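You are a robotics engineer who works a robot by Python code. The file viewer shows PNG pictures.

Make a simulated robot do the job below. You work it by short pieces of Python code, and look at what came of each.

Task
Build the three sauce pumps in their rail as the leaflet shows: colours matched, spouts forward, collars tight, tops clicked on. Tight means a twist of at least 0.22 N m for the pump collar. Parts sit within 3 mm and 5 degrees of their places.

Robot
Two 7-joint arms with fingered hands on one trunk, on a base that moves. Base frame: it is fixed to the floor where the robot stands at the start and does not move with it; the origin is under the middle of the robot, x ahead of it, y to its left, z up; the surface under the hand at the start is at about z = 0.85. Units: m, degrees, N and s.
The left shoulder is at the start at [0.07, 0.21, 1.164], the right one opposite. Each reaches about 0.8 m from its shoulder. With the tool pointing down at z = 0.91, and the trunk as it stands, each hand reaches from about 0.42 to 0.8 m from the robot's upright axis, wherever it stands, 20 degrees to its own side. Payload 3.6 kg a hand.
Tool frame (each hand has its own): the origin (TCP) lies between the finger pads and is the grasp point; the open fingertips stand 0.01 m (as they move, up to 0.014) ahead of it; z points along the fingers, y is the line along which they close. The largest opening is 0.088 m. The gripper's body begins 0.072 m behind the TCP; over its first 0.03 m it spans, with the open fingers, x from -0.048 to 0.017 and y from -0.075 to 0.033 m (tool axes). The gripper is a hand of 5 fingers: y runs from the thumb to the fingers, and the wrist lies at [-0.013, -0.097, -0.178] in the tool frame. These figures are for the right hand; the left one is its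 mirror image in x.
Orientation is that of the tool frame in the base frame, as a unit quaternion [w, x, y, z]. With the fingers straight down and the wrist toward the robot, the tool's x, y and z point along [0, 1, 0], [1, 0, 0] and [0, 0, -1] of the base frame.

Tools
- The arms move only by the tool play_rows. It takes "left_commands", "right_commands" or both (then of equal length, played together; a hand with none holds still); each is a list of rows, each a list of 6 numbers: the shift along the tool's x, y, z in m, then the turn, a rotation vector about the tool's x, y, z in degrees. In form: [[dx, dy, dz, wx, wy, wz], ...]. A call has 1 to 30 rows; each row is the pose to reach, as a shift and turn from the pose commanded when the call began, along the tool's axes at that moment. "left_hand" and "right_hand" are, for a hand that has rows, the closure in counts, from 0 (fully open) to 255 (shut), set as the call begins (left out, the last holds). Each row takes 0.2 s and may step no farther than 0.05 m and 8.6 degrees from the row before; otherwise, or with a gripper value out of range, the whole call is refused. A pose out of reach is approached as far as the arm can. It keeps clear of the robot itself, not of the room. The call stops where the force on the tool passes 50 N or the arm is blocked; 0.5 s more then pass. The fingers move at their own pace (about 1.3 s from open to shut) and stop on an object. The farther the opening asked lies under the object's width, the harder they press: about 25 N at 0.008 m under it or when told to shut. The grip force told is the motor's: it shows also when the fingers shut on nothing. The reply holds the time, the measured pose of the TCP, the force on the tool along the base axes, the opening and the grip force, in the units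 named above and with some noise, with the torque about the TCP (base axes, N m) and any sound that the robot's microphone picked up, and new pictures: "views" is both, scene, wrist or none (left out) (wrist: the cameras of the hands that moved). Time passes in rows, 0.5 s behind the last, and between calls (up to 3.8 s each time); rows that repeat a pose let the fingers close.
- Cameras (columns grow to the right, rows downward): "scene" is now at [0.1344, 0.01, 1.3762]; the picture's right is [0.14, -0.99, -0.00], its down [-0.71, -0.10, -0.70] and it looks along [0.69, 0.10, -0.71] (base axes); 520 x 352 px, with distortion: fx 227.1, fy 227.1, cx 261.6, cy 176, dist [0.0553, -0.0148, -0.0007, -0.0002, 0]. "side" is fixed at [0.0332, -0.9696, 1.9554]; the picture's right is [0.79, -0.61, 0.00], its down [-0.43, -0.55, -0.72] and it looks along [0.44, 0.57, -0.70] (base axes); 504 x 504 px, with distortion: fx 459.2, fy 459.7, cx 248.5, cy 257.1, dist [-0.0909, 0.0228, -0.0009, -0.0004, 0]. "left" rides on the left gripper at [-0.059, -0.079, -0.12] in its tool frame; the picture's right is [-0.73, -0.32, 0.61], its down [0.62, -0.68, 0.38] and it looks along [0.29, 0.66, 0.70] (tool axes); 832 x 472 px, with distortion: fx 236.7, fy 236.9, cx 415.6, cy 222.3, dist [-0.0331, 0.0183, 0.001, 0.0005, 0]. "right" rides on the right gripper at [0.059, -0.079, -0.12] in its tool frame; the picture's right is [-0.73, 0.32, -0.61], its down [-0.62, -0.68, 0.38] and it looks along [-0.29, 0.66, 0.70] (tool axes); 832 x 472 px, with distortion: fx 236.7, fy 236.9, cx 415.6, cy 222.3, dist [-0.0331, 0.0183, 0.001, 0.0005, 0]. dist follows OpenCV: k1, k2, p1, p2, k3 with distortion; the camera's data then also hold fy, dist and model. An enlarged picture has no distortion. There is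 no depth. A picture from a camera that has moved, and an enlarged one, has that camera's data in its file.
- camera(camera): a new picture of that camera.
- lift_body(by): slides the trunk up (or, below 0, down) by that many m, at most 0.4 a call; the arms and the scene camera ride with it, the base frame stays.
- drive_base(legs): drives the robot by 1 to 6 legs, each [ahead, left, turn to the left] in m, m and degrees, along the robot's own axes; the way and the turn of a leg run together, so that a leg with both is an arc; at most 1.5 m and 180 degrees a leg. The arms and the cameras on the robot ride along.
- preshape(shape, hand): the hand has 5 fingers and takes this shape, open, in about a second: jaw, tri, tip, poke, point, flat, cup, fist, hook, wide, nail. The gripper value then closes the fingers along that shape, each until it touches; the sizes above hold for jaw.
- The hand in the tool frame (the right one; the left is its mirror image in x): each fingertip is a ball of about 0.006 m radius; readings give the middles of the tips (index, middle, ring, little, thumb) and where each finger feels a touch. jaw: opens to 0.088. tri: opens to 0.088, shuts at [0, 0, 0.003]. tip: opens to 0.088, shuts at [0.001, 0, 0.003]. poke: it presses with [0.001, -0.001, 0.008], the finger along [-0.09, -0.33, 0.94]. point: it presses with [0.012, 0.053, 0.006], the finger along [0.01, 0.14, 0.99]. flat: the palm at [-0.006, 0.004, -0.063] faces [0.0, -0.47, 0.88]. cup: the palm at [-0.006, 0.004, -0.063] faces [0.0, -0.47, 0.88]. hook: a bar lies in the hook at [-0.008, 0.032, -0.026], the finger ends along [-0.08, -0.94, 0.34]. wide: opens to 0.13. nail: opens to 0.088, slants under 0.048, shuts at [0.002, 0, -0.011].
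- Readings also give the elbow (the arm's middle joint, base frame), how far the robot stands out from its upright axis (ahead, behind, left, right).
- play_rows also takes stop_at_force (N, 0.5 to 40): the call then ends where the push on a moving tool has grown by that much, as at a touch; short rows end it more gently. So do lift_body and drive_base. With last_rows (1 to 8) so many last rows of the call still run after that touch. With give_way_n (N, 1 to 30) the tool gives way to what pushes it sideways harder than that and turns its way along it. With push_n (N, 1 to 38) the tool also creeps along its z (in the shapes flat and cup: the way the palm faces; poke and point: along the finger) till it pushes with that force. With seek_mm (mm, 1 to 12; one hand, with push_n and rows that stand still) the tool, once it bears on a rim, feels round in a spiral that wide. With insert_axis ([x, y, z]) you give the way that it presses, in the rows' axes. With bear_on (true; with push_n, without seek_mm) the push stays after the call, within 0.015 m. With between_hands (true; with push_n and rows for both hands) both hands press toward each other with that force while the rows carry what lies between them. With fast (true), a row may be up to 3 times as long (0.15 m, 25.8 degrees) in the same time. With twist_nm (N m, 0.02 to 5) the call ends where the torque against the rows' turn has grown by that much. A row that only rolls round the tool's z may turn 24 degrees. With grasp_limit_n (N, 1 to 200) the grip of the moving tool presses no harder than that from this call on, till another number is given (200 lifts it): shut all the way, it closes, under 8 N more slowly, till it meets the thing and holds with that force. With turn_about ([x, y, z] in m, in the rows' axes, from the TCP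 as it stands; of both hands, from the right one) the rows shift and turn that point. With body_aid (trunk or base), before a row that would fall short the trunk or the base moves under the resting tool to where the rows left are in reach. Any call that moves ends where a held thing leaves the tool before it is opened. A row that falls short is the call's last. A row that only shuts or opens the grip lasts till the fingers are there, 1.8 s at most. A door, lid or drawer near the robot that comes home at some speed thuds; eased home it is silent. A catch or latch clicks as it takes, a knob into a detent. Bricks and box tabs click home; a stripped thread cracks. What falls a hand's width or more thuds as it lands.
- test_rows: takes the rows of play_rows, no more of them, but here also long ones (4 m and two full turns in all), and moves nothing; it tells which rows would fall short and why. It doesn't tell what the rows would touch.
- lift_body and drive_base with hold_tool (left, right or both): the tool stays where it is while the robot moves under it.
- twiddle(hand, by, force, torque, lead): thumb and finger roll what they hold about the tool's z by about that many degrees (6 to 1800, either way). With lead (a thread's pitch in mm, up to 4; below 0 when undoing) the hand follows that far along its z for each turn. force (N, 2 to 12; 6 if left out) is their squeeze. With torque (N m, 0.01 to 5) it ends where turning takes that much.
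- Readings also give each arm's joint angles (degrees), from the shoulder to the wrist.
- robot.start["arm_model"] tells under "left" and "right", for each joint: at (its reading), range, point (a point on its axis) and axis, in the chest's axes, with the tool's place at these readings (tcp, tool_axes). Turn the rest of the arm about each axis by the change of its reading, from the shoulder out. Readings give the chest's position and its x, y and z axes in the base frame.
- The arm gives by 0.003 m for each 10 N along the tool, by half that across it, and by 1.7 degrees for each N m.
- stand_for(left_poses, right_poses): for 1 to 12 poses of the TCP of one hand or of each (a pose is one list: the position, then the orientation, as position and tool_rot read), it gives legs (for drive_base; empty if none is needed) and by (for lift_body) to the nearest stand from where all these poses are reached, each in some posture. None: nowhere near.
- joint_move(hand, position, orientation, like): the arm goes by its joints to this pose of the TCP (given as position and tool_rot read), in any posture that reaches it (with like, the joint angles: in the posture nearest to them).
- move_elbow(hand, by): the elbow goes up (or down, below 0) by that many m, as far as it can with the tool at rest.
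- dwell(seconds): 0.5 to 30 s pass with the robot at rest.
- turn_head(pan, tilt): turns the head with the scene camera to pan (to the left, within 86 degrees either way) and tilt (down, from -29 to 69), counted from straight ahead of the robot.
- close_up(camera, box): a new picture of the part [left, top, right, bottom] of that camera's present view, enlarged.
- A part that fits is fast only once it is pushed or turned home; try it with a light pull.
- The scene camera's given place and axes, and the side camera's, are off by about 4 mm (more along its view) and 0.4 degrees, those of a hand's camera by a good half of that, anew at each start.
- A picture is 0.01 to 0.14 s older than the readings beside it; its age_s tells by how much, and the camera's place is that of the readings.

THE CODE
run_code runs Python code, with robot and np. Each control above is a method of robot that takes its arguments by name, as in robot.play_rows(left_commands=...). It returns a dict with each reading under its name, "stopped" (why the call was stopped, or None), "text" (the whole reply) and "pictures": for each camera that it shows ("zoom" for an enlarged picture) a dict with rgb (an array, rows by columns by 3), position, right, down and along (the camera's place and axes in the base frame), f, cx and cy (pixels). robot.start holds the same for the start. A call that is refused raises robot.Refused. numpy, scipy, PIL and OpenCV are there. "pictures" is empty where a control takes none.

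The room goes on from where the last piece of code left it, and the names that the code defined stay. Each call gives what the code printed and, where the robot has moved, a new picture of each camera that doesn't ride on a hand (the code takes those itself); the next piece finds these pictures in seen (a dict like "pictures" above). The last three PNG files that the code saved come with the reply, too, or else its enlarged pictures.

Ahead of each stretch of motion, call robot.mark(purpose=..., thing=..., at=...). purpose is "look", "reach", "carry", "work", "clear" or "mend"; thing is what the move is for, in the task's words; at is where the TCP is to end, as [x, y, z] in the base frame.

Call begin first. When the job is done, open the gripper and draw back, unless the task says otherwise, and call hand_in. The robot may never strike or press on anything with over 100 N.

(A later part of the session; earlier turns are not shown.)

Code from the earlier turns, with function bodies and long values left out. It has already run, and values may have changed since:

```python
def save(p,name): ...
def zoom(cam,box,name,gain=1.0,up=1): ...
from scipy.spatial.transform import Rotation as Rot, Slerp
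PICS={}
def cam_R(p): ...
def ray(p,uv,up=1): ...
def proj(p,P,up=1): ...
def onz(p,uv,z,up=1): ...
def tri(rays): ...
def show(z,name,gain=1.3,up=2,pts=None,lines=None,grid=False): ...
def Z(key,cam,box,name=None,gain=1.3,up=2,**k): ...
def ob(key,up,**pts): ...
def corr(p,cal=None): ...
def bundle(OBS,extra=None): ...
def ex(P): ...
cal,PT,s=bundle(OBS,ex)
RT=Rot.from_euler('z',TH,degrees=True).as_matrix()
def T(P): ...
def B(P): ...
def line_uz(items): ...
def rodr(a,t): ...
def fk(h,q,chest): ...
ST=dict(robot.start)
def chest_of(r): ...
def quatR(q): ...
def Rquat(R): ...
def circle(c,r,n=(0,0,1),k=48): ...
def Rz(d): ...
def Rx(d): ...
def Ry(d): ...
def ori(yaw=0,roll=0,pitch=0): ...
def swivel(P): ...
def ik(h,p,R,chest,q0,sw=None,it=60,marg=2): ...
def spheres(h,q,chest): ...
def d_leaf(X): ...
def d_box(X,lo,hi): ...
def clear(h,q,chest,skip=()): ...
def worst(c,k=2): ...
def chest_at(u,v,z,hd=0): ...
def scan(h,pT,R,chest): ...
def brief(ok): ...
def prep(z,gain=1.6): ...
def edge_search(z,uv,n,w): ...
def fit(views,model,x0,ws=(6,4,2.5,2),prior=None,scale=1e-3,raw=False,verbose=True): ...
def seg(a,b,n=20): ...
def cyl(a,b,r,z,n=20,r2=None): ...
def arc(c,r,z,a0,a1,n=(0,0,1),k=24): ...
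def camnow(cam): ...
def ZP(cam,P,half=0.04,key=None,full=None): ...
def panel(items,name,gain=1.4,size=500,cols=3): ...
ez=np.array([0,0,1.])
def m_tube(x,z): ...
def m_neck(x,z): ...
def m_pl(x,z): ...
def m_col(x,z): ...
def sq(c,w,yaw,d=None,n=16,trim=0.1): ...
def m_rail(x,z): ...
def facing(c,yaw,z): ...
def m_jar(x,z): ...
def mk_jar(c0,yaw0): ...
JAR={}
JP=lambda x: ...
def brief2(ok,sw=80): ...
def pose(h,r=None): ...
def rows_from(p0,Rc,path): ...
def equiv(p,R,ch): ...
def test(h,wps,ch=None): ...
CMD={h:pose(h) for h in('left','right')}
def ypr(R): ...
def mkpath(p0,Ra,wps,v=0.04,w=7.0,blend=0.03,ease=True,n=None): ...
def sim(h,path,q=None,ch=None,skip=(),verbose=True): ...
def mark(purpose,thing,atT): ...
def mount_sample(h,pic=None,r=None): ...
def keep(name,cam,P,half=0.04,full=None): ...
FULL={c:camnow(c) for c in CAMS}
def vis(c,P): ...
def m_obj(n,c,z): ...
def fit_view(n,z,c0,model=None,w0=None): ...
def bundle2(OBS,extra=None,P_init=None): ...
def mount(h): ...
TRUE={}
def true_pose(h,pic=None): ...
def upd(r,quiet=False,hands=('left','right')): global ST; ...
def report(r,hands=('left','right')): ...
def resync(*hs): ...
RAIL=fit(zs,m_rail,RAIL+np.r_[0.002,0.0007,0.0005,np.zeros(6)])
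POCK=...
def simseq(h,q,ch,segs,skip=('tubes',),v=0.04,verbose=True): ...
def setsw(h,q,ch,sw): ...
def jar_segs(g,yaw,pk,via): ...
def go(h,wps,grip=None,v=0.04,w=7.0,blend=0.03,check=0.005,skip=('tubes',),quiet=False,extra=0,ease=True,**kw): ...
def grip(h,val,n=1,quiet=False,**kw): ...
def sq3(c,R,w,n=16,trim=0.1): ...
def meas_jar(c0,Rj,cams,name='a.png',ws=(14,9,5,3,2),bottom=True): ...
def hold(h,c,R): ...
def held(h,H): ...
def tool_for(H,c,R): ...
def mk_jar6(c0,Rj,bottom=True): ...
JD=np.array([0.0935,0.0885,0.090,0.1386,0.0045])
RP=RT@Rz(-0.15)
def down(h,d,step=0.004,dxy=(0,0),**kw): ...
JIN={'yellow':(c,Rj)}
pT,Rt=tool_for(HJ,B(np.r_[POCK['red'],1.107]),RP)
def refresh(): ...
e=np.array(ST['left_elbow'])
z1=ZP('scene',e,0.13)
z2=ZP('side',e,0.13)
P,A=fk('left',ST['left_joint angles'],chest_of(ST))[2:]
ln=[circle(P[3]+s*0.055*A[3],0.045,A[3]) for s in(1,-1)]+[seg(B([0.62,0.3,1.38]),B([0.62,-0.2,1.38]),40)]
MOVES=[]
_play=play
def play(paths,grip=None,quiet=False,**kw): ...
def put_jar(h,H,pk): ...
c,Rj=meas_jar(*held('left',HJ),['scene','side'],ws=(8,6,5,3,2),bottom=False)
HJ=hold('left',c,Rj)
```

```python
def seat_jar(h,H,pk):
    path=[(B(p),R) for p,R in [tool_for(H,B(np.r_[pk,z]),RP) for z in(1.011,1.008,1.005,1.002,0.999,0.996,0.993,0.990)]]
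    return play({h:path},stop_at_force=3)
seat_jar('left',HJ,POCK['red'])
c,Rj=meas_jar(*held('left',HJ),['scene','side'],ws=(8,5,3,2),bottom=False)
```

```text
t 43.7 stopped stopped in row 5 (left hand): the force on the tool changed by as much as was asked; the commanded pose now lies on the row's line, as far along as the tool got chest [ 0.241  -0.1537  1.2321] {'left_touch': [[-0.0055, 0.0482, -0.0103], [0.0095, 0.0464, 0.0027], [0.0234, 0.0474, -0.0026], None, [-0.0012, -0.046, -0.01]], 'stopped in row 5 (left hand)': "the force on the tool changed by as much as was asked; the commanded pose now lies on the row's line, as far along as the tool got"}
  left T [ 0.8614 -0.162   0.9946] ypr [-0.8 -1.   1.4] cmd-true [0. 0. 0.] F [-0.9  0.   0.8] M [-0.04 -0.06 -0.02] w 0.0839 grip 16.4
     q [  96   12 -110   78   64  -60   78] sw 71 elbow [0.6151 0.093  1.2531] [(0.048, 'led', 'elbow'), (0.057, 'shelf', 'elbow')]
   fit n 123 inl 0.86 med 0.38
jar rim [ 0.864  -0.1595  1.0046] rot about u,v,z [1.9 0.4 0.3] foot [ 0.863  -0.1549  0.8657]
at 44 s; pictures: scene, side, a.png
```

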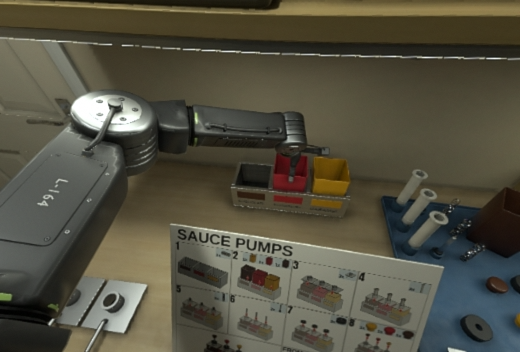

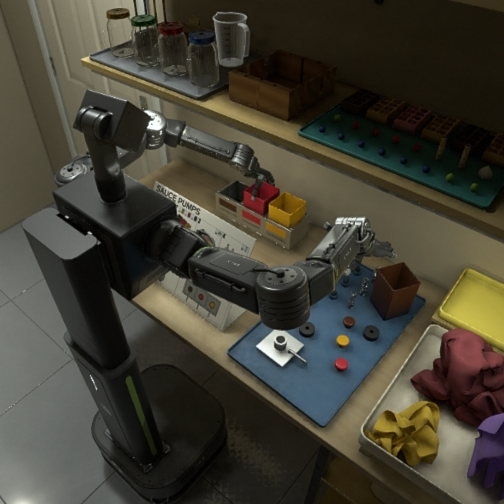

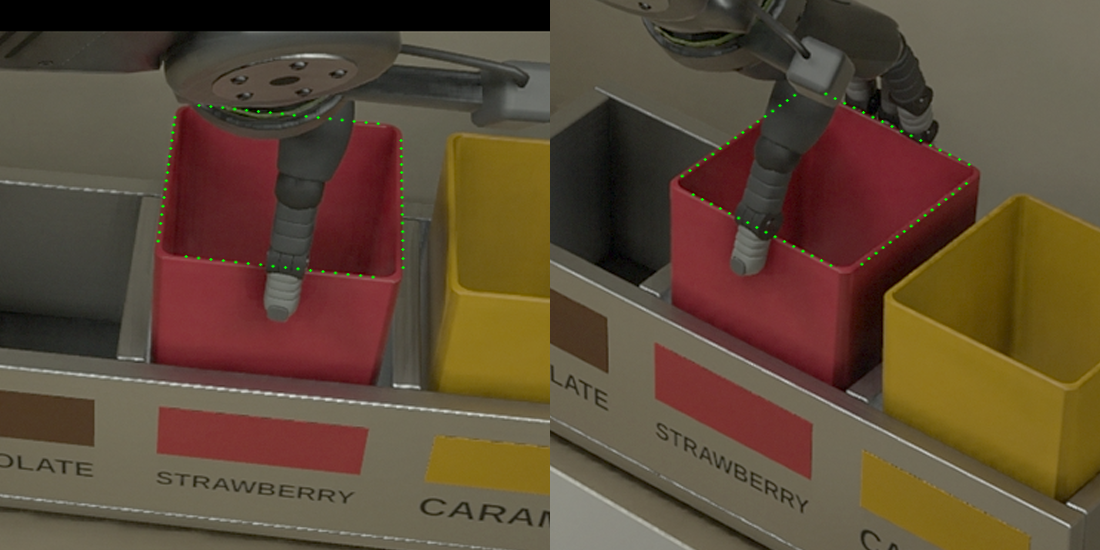

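```python
def mk_jar_top(c0,Rj):
    def m(x,z):
        wo,wi,wb,hh,rc=JD
        R=Rot.from_rotvec(x[3:6]*10).as_matrix()@Rj; c=x[:3]; d=np.array(z['position'])-c0
        F=[i for i,n in enumerate(([-1,0,0],[0,-1,0],[1,0,0],[0,1,0])) if (Rj@n)@d>0.03]
        top=sq3(c,R,wo); inn=sq3(c,R,wi); L=[top[i] for i in range(4) if i not in F]+[inn[i] for i in F]
        for i,(a,b) in enumerate(((-1,1),(-1,-1),(1,-1),(1,1))):
            if (i in F)!=((i-1)%4 in F):
                dd=Rj.T@d-np.array([a,b,0])*0.043; nn=np.array([-dd[1],dd[0],0]); nn/=np.linalg.norm(nn); nn*=np.sign(nn@[a,b,0])
                p1=c+R@(np.array([a,b,0])*(wo/2-rc)+rc*nn); p2=c+R@(np.array([a,b,0])*(wb/2-rc)+rc*nn-[0,0,hh]); L.append(seg(p1+(p2-p1)*0.04,p1+(p2-p1)*0.34,14))
        return L
    return m
def meas_jar_top(c0,Rj,cams,name='a.png',ws=(6,5,4,3,2,2)):
    vs=[ZP(c,c0-0.02*Rj[:,2],0.075) for c in cams]; m=mk_jar_top(c0,Rj)
    x=fit(vs,m,np.r_[c0,0,0,0],ws=ws)
    panel([(z,c0-0.02*Rj[:,2],0.085,(lambda zc:m(x,zc))) for z in vs],name,size=600,gain=1.6)
    R=Rot.from_rotvec(x[3:6]*10).as_matrix()@Rj
    print('jar rim',T(x[:3]),'rot about u,v,z',np.round(Rot.from_matrix(RT.T@R).as_rotvec(degrees=True),1),'foot',T(x[:3]-0.139*R[:,2])); return x[:3],R
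c,Rj=meas_jar_top(B([0.863,-0.1595,1.0035]),RT@Rx(1),['left','scene','side'],ws=(10,8,6,5,4,3,2,2))
```

```text
fit n 233 inl 0.85 med 0.33
jar rim [ 0.8619 -0.1593  1.0063] rot about u,v,z [ 0.5  0.8 -0.6] foot [ 0.86   -0.1581  0.8673]
at 44 s; pictures: a.png
```

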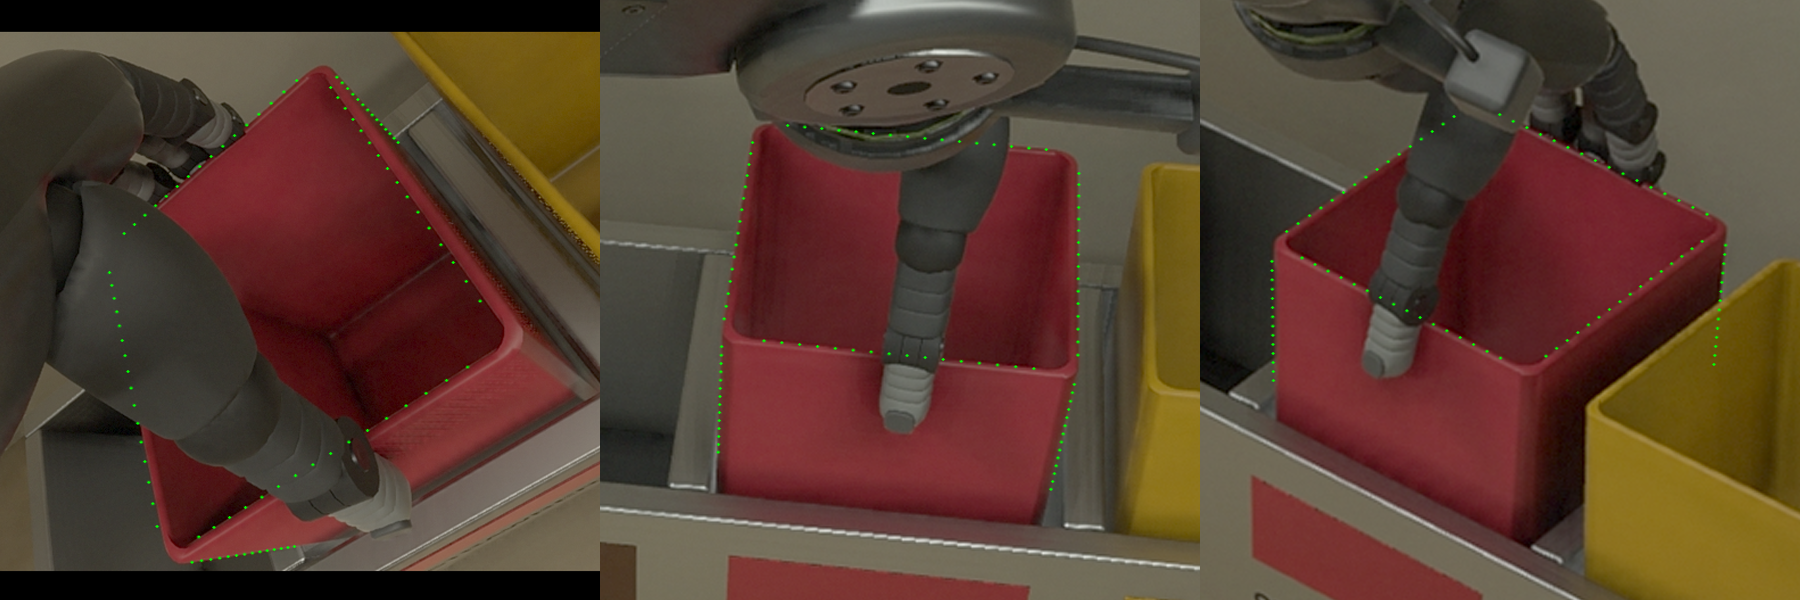

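```python
mark('clear','red jar',T(CMD['left'][0])+[0,0,0.05])
grip('left',0,quiet=True); resync()
p=T(CMD['left'][0]); j=JAR['brown']; yb=j[3]*1000
gB=j[:3]+T(ori(yb)@np.array([0.003,0.0015,0.017]))
nB=T(PT['nB']); nA=T(PT['nA'])
pl=mkpath(*CMD['left'],[(p+[0,0,0.05],CMD['left'][1]),([0.82,0.10,1.045],ori(-5)),([0.62,0.25,1.02],ori(-25)),(nA+[0,0,0.07],ori(-30))])
pr=mkpath(*CMD['right'],[(gB+[0,0,0.055],ori(yb))],n=len(pl)-6); pr=[CMD['right']]*6+pr
sim('left',pl);sim('right',pr,skip=('tubes',))
mark('reach','brown jar',gB)
r=play({'left':pl,'right':pr})
JIN['red']=meas_jar_top(B(np.r_[POCK['red'],1.003]),RT,['scene','side'])
c,Rj=meas_jar(B(j[:3]),RT@Rz(yb),['right','scene'],name='b.png',ws=(10,8,5,3,2))
```

```text
sim left rows 20 worst (0.024, 'led', 'elbow', 2) err 0.0 end q [ 109  133 -114  120  100  -61  -47] sw 96 elbow [0.1363 0.3019 1.1593]
  sim right rows 20 worst (0.06, 'led', 'wrist', 8) err 0.0 end q [ 45  64 -26  75  48 -73  30] sw -118 elbow [ 0.427  -0.633   1.1457]
t 50.6 stopped None chest [ 0.2383 -0.1499  1.233 ] {}
  left T [0.4947 0.3183 0.9612] ypr [-29.7   0.1  -0.4] cmd-true [0.7 2.4 2.6] F [ 0.1 -0.3  0.1] M [0. 0. 0.] w 0.129 grip 0.1
     q [ 108  134 -114  120  100  -60  -48] sw 95 elbow [0.1311 0.3002 1.16  ] [(0.132, 'table', 'knuck'), (0.251, 'leaf', 'knuck')]
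  right T [ 0.7979 -0.713   1.0336] ypr [-31.9   0.   -0. ] cmd-true [ 0.3 -1.  -0.7] F [0.3 0.  0. ] M [-0.   -0.01  0.01] w 0.1295 grip 0.0
     q [ 45  65 -27  76  49 -72  30] sw -117 elbow [ 0.4233 -0.6352  1.1477] [(0.089, 'tub', 'knuck'), (0.105, 'led', 'wrist')]
   fit n 181 inl 0.9 med 0.25
jar rim [ 0.8628 -0.1587  1.0028] rot about u,v,z [0.5 1.2 0.2] foot [ 0.86   -0.1576  0.8638]
   fit n 188 inl 0.79 med 0.35
jar rim [ 0.7943 -0.713   0.9969] rot about u,v,z [  0.   -0.3 -31.7] foot [ 0.7949 -0.7132  0.8579]
at 51 s; pictures: scene, side, a.png, b.png
```

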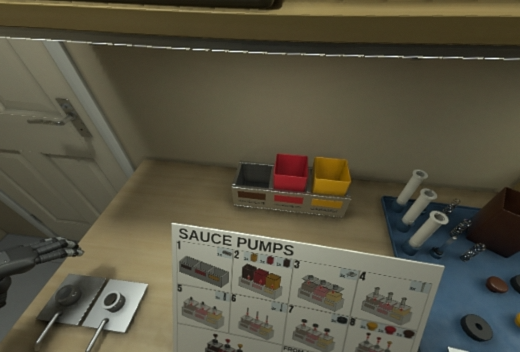

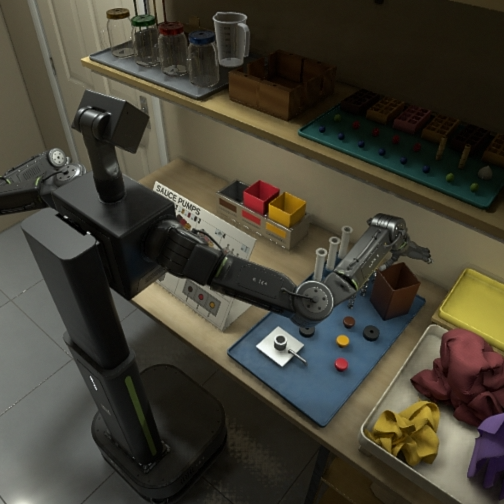

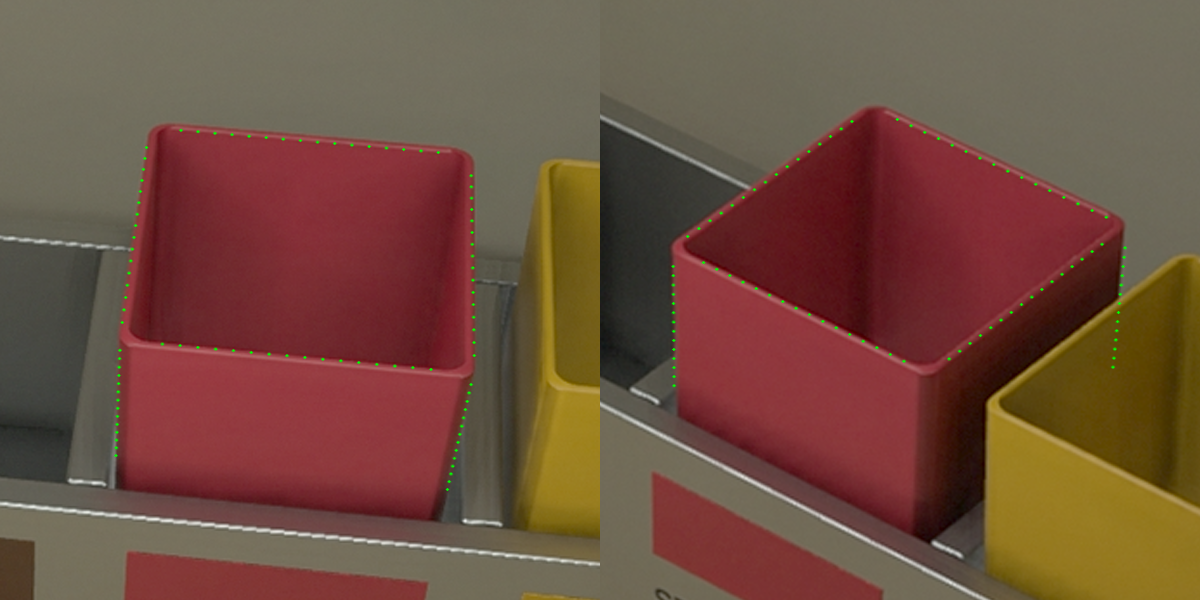

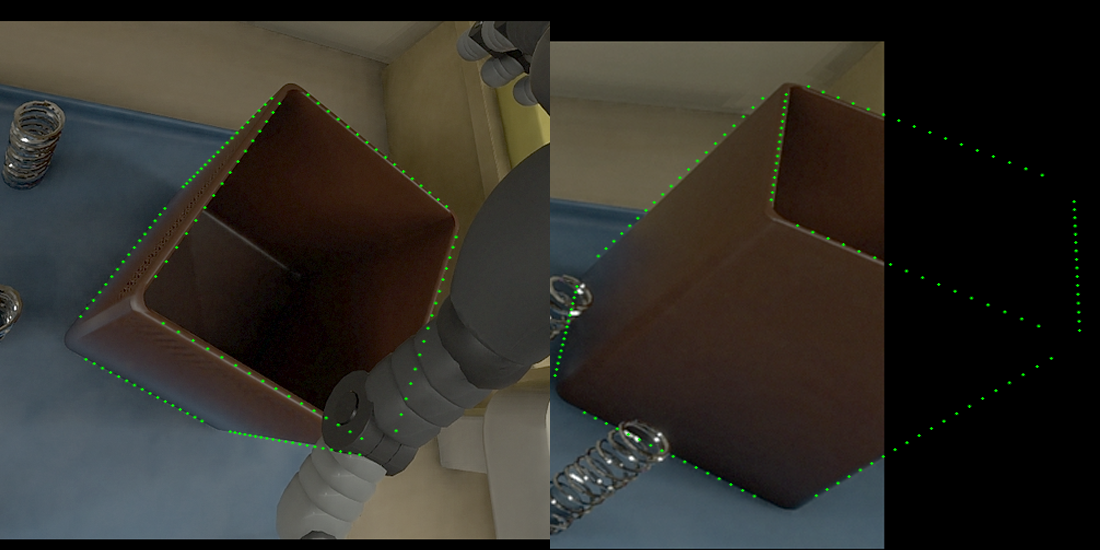

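```python
cy=B([0.8628,-0.2715,1.0024]); cr=B([0.8622,-0.159,1.0024])
zs=[ZP(c,(cy+cr)/2,0.1) for c in('scene','side')]
ln=sq3(cy,RT@Rz(-0.4),0.0935,n=8)+sq3(cr,RT,0.0935,n=8)+m_rail(RAIL,None)[:4]
panel([(z,(cy+cr)/2-0.02*ez,0.125,ln) for z in zs],'a.png',size=900,gain=1.6)
z=ZP('scene',B(np.r_[POCK['brown'],0.9]),0.07); show(corr(z),'b.png',2.2,2)
z=ZP('side',B(np.r_[POCK['brown'],0.93]),0.07); show(corr(z),'c.png',2.2,2)
```

```text
at 51 s; pictures: a.png, b.png, c.png
```

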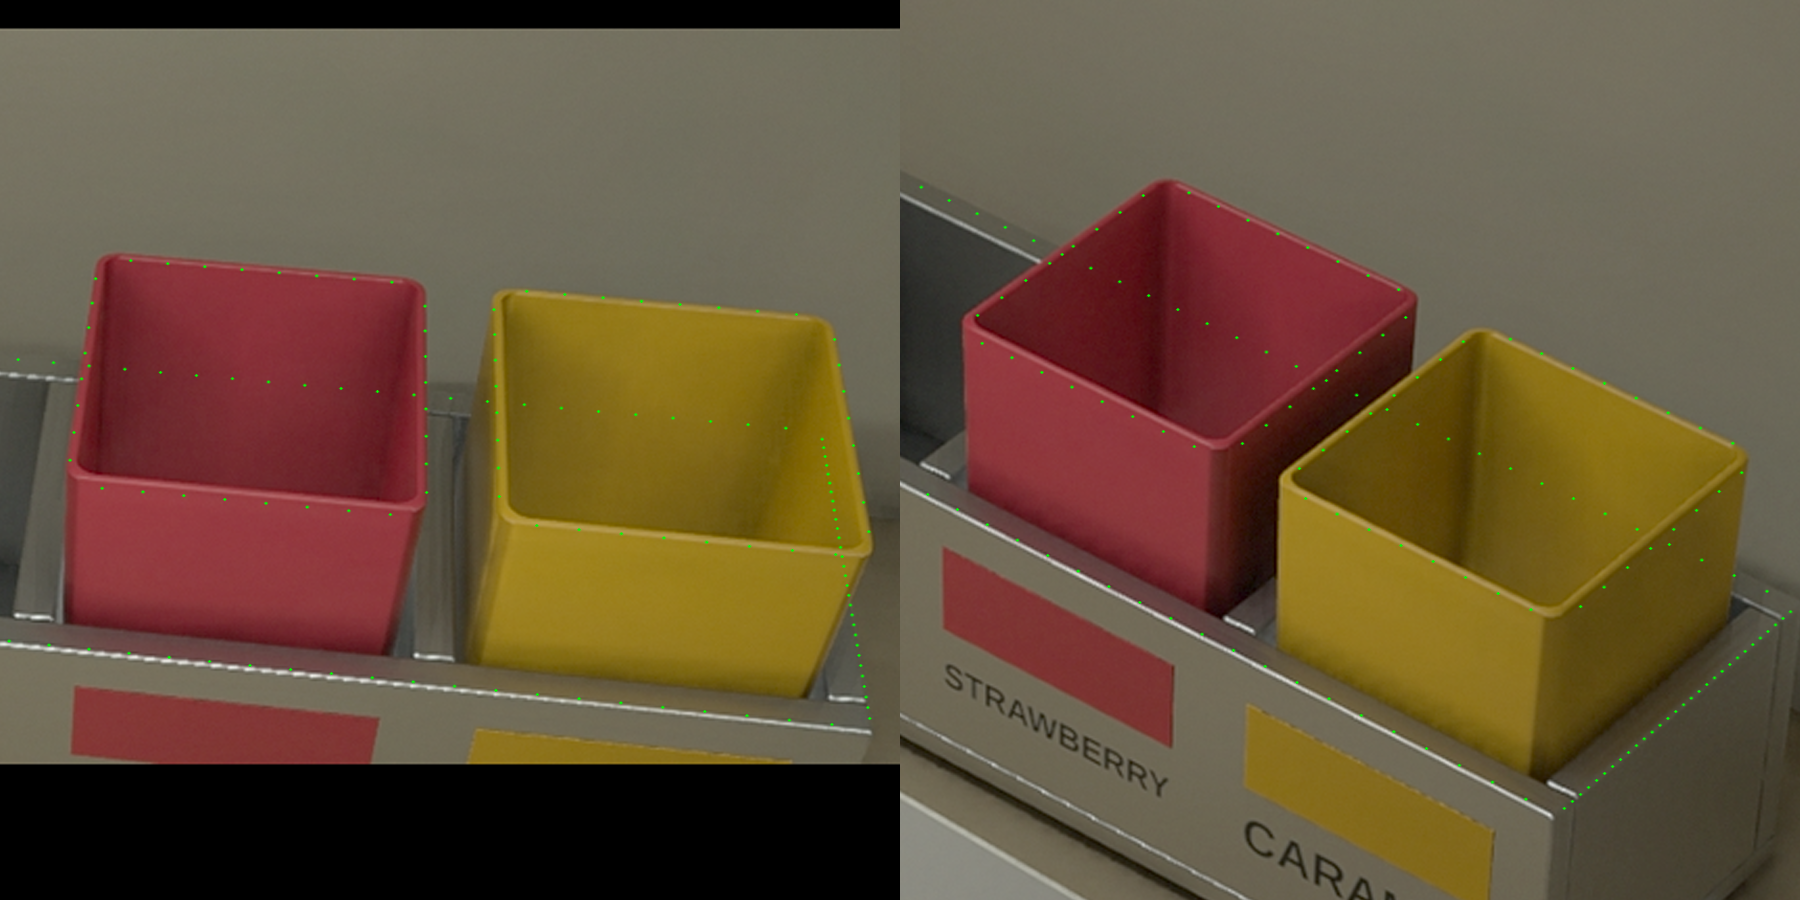

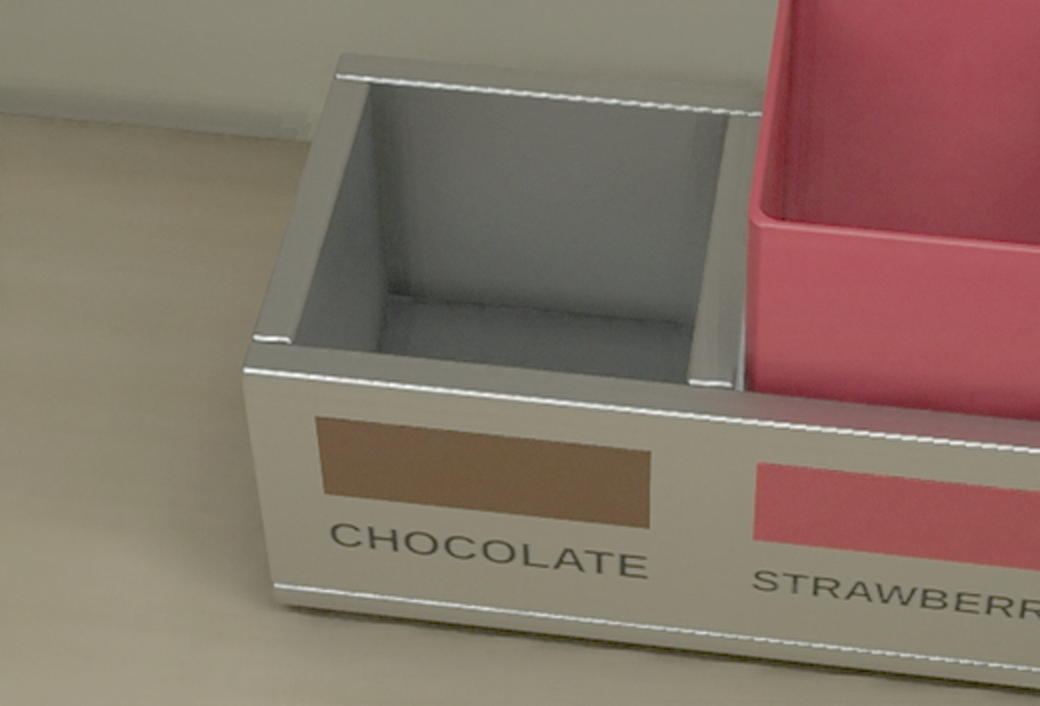

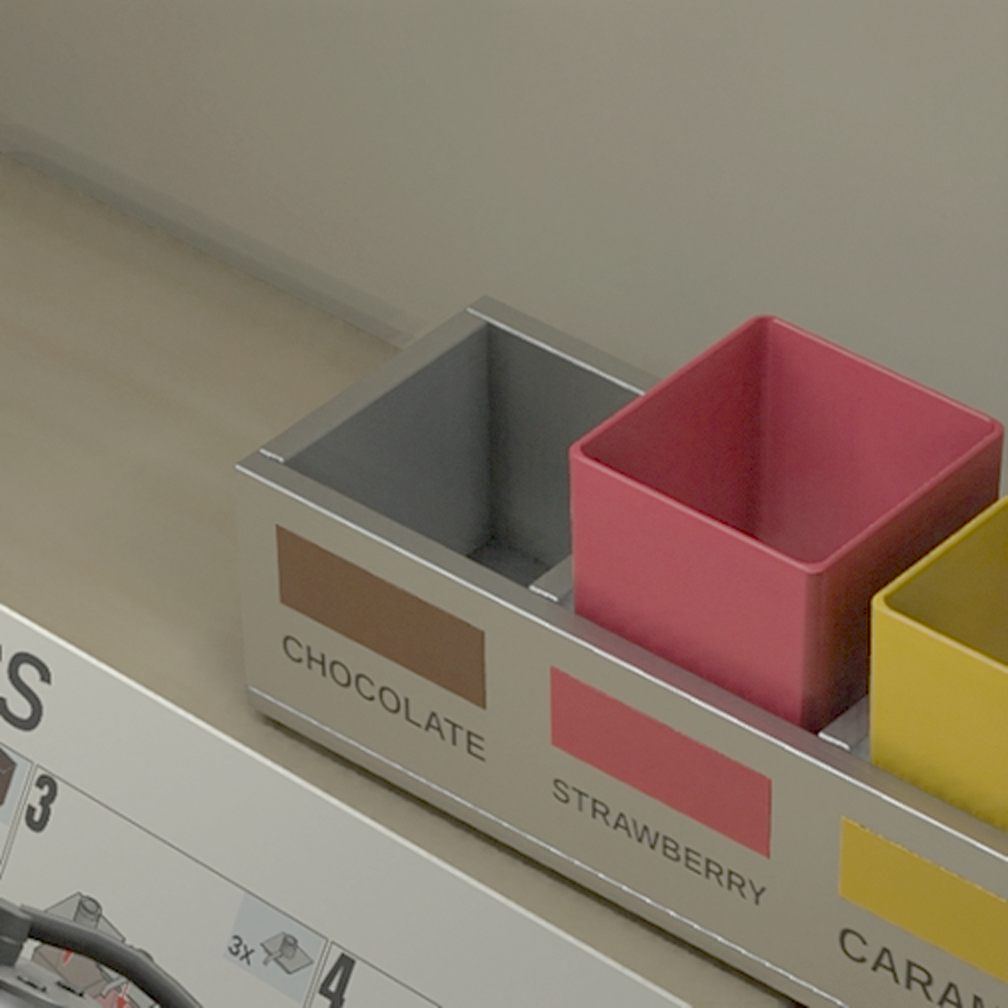

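```python
for z0 in(1.004,1.006):
    cr,Rr=meas_jar_top(B([0.8622,-0.159,z0]),RT,['scene','side'],ws=(3,3,2.5,2,2),name='a.png')
cy,Ry_=meas_jar_top(B([0.8628,-0.2715,1.0024]),RT,['scene','side'],ws=(3,3,2.5,2,2),name='x.png')
pk=POCK['brown']
ln=sq3(B(np.r_[pk,0.9505]),RT,0.098,n=10)+sq3(B(np.r_[pk,0.8635]),RT,0.098,n=10)
panel([(PICS['left2_rail'],B(np.r_[pk,0.90]),0.09,ln),(PICS['scene2_rail'],B(np.r_[pk,0.91]),0.08,ln),(PICS['side_rail'],B(np.r_[pk,0.92]),0.08,ln)],'b.png',size=600,gain=2.3)
x=fit([ZP(c,B([[0.8,0.01,0.95],[0.92,-0.33,0.93]]),0.03) for c in('scene','side')],lambda x,z:[m_rail(x,z)[i] for i in(0,1,3,12,13,14,15)],RAIL,prior=lambda x:(x[4:]-RAIL[4:])/1e-5); print(x,x[3]*1000,RAIL)
```

```text
fit n 169 inl 0.96 med 0.2
jar rim [ 0.862  -0.1587  1.0048] rot about u,v,z [-0.  -0.3 -0.3] foot [ 0.8626 -0.1588  0.8658]
   fit n 175 inl 0.99 med 0.25
jar rim [ 0.8617 -0.1587  1.0051] rot about u,v,z [-0.2 -0.2 -0.4] foot [ 0.8623 -0.1593  0.8661]
   fit n 156 inl 0.96 med 0.24
jar rim [ 0.8629 -0.2714  1.0022] rot about u,v,z [ 0.1 -0.2 -0.6] foot [ 0.8635 -0.2711  0.8632]
   fit n 286 inl 0.91 med 0.23
[ 0.8619 -0.1598  0.9505 -0.0003  0.1148  0.3397  0.0977  0.0986  0.1102] -0.2631391243949214 [ 0.8619 -0.1598  0.9505 -0.0002  0.1148  0.3397  0.0977  0.0986  0.1102]
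at 51 s; pictures: a.png, x.png, b.png
```

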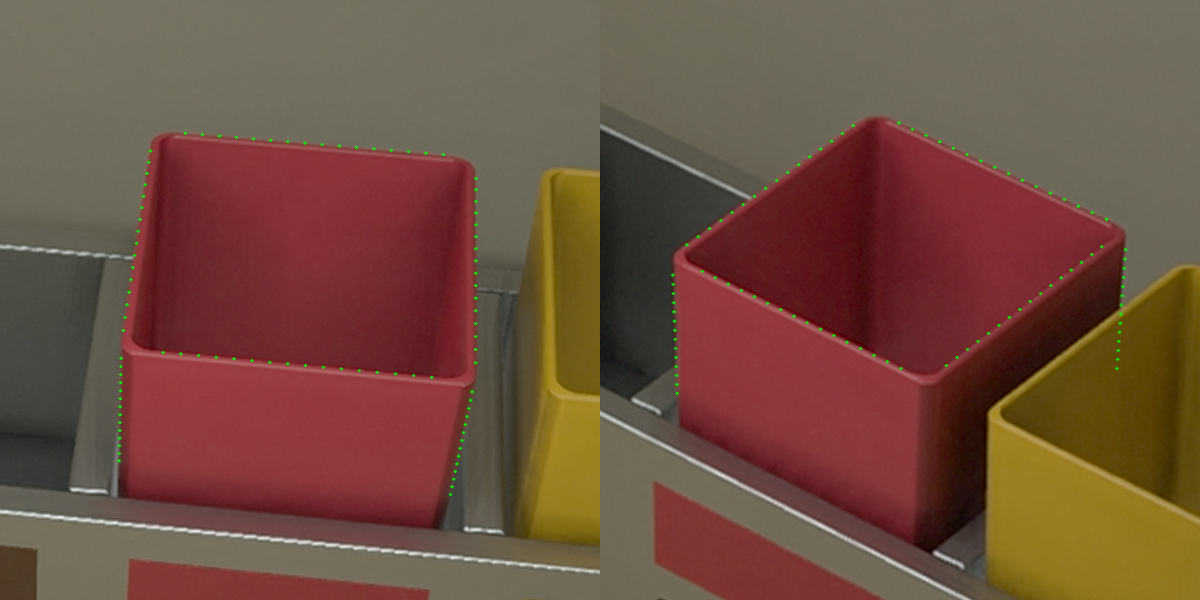

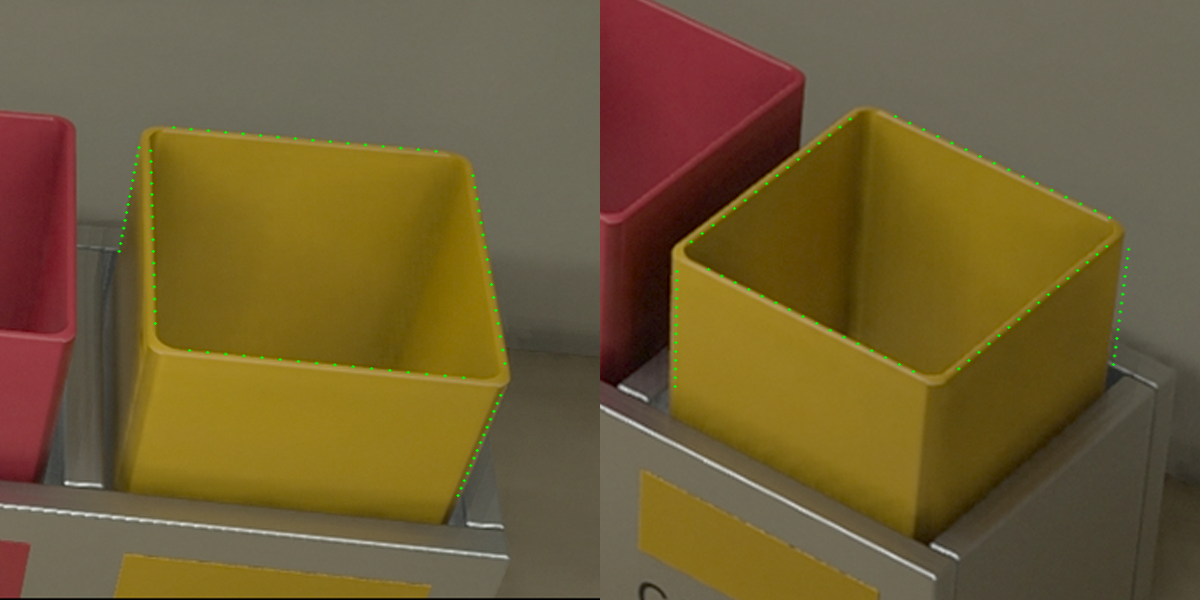

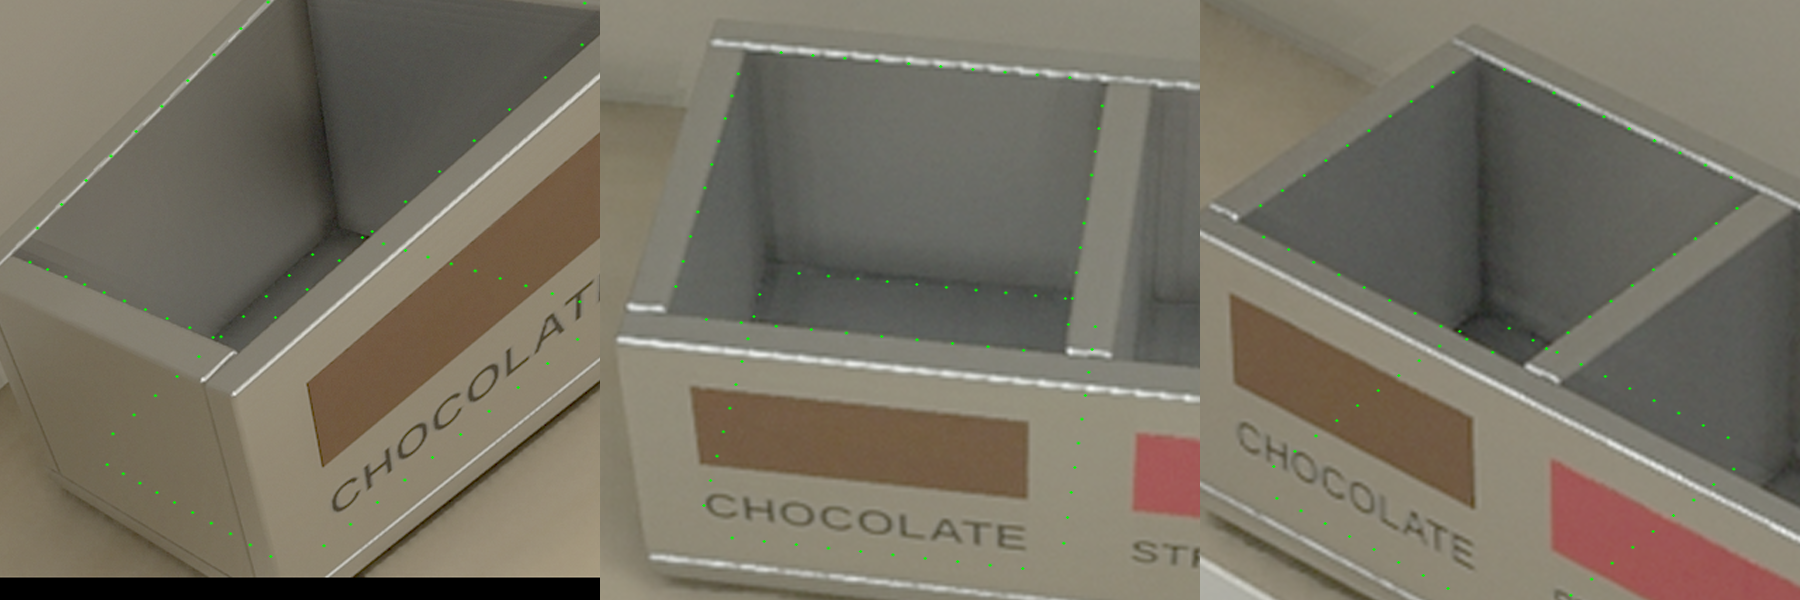

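```python
def mk_rim(c0,Rj,free=False):
    def m(x,z):
        wc,rho,rc,tap=x[6:10] if len(x)>6 else RD
        R=Rot.from_rotvec(x[3:6]*10).as_matrix()@Rj; c=x[:3]; d=np.array(z['position'])-c0; L=[]
        for s in sq3(c-rho*R[:,2],R,wc):
            t=s[-1]-s[0]; n=np.cross(t,np.array(z['position'])-s.mean(0)); n/=np.linalg.norm(n); 
            s0=np.sign(np.cross(Rj@np.round(Rj.T@t/np.linalg.norm(t)),np.array(z['position'])-c0-Rj@np.round(Rj.T@(s.mean(0)-c)/(wc/2))*0.0455)@Rj[:,2])
            L.append(s+rho*n*s0)
        F=[i for i,n in enumerate(([-1,0,0],[0,-1,0],[1,0,0],[0,1,0])) if (Rj@n)@d>0.05]
        for i,(a,b) in enumerate(((-1,1),(-1,-1),(1,-1),(1,1))):
            if (i in F)!=((i-1)%4 in F):
                dd=Rj.T@d-np.array([a,b,0])*0.043; nn=np.array([-dd[1],dd[0],0]); nn/=np.linalg.norm(nn); nn*=np.sign(nn@[a,b,0])
                wo=wc/2+rho; p1=c+R@(np.array([a,b,0])*(wo-rc)+rc*nn); p2=c+R@(np.array([a,b,0])*(wo-tap-rc)+rc*nn-[0,0,0.139]); L.append(seg(p1+(p2-p1)*0.04,p1+(p2-p1)*0.3,14))
        return L
    return m
RD=np.array([0.0915,0.00125,0.005,0.002])
VV={n:[ZP(c,B(np.r_[POCK[n],0.99]),0.07) for c in('scene','side')] for n in('red','yellow')}
it=[]
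for n,inits in(('red',[[0.862,-0.1587,1.005],[0.8635,-0.159,1.003]]),('yellow',[[0.8628,-0.2715,1.0024],[0.861,-0.271,1.004],[0.8595,-0.2705,1.005]])):
    for c0 in inits:
        m=mk_rim(B(c0),RT); x=fit(VV[n],m,np.r_[B(c0),0,0,0,RD],ws=(4,4,3,3,2,2),prior=lambda x:(x[6:]-RD)/np.array([1e-3,3e-4,1e-3,5e-4]))
        print(n,T(x[:3]),np.round(np.degrees(T(x[3:6]*10)),2),x[6:])
    it+=[(z,x[:3]-0.02*ez,0.075,(lambda zc,m=m,x=x:m(x,zc))) for z in VV[n]]
panel(it,'a.png',size=700,cols=2,gain=1.5)
```

```text
fit n 184 inl 0.98 med 0.23
red [ 0.863  -0.1587  1.0049] [ 0.16  0.8  -0.13] [0.0931 0.0003 0.0048 0.0019]
   fit n 184 inl 0.96 med 0.22
red [ 0.863  -0.1587  1.0049] [ 0.13  0.8  -0.14] [0.0931 0.0003 0.0048 0.0019]
   fit n 188 inl 0.97 med 0.27
yellow [ 0.8608 -0.2714  1.005 ] [ 1.1   0.36 -0.3 ] [0.0917 0.001  0.005  0.0023]
   fit n 188 inl 0.96 med 0.26
yellow [ 0.8608 -0.2714  1.005 ] [ 1.08  0.37 -0.3 ] [0.0917 0.0009 0.005  0.0023]
   fit n 188 inl 0.96 med 0.26
yellow [ 0.8608 -0.2714  1.005 ] [ 1.1   0.37 -0.3 ] [0.0917 0.0009 0.005  0.0023]
at 51 s; pictures: a.png
```

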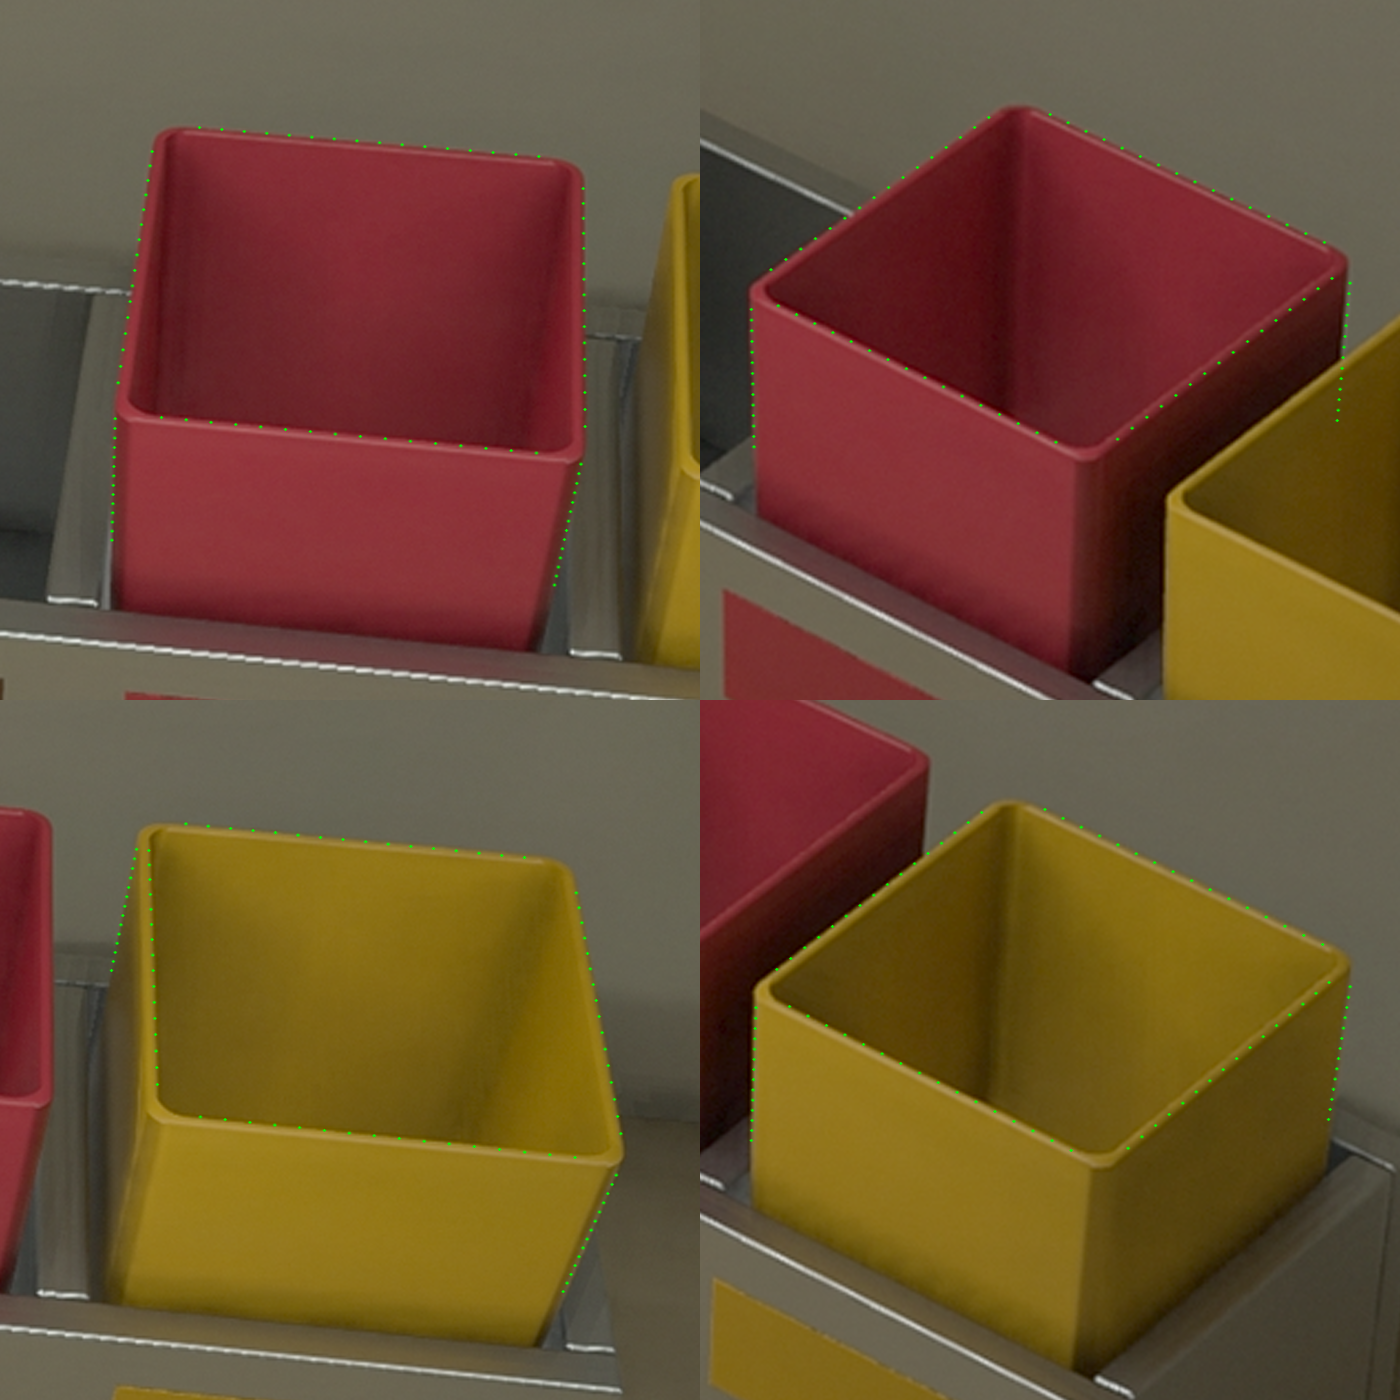

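```python
JIN={'red':np.array([0.8625,-0.1587,1.005]),'yellow':np.array([0.8608,-0.2714,1.005])}
cj=np.array([0.7949,-0.7148,0.9955]); gB=cj+T(ori(yb)@np.array([0.003,0.0015,0.018]))
go('right',[(gB,ori(yb))],v=0.025,quiet=True)
r=grip('right',255,grasp_limit_n=14)
HJ=hold('right',B(cj),RT@Rz(yb))
q=np.array(ST['right_joint angles'],float); ch=chest_of(ST)
for sw in(None,-100,-90,-80):
    q1=setsw('right',q,ch,sw) if sw else q
    print(sw,fk('right',q1,ch)[2][3][2].round(3),end='')
    simseq('right',q1,ch,[[(gB+[0,0,0.06],ori(yb)),([0.775,-0.70,1.085],ori(-28)),([0.655,-0.62,1.085],ori(-10))],[([0.648,-0.44,1.085],ori(0))],[([0.72,-0.3,1.075],ori(0))],[([0.735,-0.09,1.08],ori(0))],[([0.86,-0.05,1.09],ori(0))],[([0.86,-0.05,0.99],ori(0))]])
```

```text
t 53.6 stopped None chest [ 0.2381 -0.1497  1.233 ] {'left_mean force': [-0.12, 0.01, 0.21], 'right_mean force': [0.24, -0.1, 0.61], 'right_touch': [None, [-0.0097, 0.0435, 0.0032], None, [-0.0365, 0.0443, -0.0174], [0.0008, -0.0496, -0.0175]]}
  right T [ 0.7976 -0.7124  0.9774] ypr [-31.8  -0.2  -0.2] cmd-true [ 0.2 -0.6  0.1] F [ 0.5 -0.5  2.8] M [-0.07 -0.05  0.03] w 0.1117 grip 5.1
     q [ 38  63 -27  74  47 -65  32] sw -114 elbow [ 0.4175 -0.6319  1.1287] [(0.082, 'tub', 'knuck'), (0.104, 'tubes', 'cam')]
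None 1.132    [0.053 led/wrist sw-66 ez1.35 e0] [0.060 leaf/cam sw-78 ez1.30 e0] [0.021 shelf/fore sw-51 ez1.40 e0] [0.011 shelf/fore sw-69 ez1.34 e76] [0.011 shelf/elbow sw-68 ez1.34 e135] [0.012 shelf/elbow sw-61 ez1.33 e168] [-66 146  55 113  44 -35 108]
-100 1.167    [0.053 led/wrist sw-81 ez1.29 e0] [0.060 leaf/cam sw-96 ez1.22 e0] [0.061 leaf/cam sw-89 ez1.25 e0] [0.005 led/elbow sw-74 ez1.31 e0] [0.006 led/elbow sw-76 ez1.28 e0] [0.034 led/elbow sw-76 ez1.23 e0] [  91   -6 -106   58   62  -63   76]
-90 1.194    [0.053 led/wrist sw-89 ez1.25 e0] [0.060 leaf/cam sw-94 ez1.23 e0] [0.061 leaf/cam sw-89 ez1.25 e0] [0.005 led/elbow sw-74 ez1.31 e0] [0.006 led/elbow sw-76 ez1.28 e0] [0.034 led/elbow sw-76 ez1.23 e0] [  91   -6 -106   58   62  -63   76]
-80 1.221    [0.053 led/wrist sw-95 ez1.23 e0] [0.060 leaf/cam sw-92 ez1.24 e0] [0.061 leaf/cam sw-87 ez1.26 e0] [0.005 led/elbow sw-74 ez1.31 e0] [0.006 led/elbow sw-76 ez1.28 e0] [0.034 led/elbow sw-76 ez1.23 e0] [  91   -6 -106   58   62  -63   76]
at 54 s; pictures: scene, side
```

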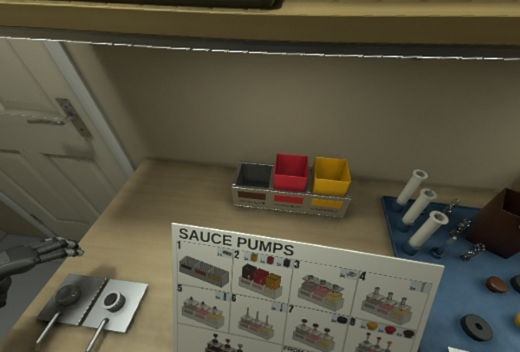

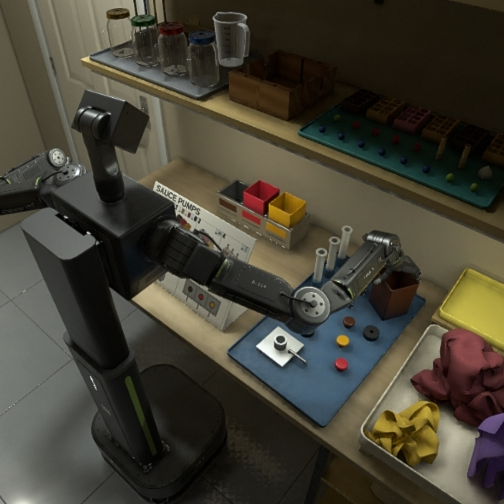

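```python
r=upd(robot.move_elbow(hand='right',by=0.065),hands=('right',)); resync('right'); print(r['right_fingertips'])
c,Rj=meas_jar(*held('right',HJ),['right','scene'],ws=(10,8,5,3,2))
```

```text
t 55.2 stopped None chest [ 0.2394 -0.1512  1.232 ] {'right_touch': [[0.0056, 0.0438, -0.0179], [-0.0089, 0.0443, 0.0026], None, [-0.037, 0.0437, -0.0179], [-0.001, -0.0504, -0.0186]]}
  right T [ 0.7988 -0.7106  0.9763] ypr [-31.8  -0.1  -0. ] cmd-true [-1.  -2.5  1.2] F [ 1.1 -0.1  2.1] M [ 0.01  0.05 -0.03] w 0.109 grip 4.9
     q [ 66  72 -72  74  60 -54  42] sw -90 elbow [ 0.4186 -0.6458  1.1895] [(0.08, 'tub', 'knuck'), (0.106, 'tubes', 'cam')]
[[0.0053, 0.0526, 0.0003], [-0.0086, 0.0484, 0.0044], [-0.0226, 0.0501, -0.0006], [-0.0366, 0.0485, -0.0167], [0.0002, -0.0684, -0.0097]]
   fit n 175 inl 0.71 med 0.38
jar rim [ 0.7923 -0.7126  0.9952] rot about u,v,z [  0.7   0.1 -32.3] foot [ 0.7926 -0.7109  0.8562]
at 55 s; pictures: scene, side, a.png
```

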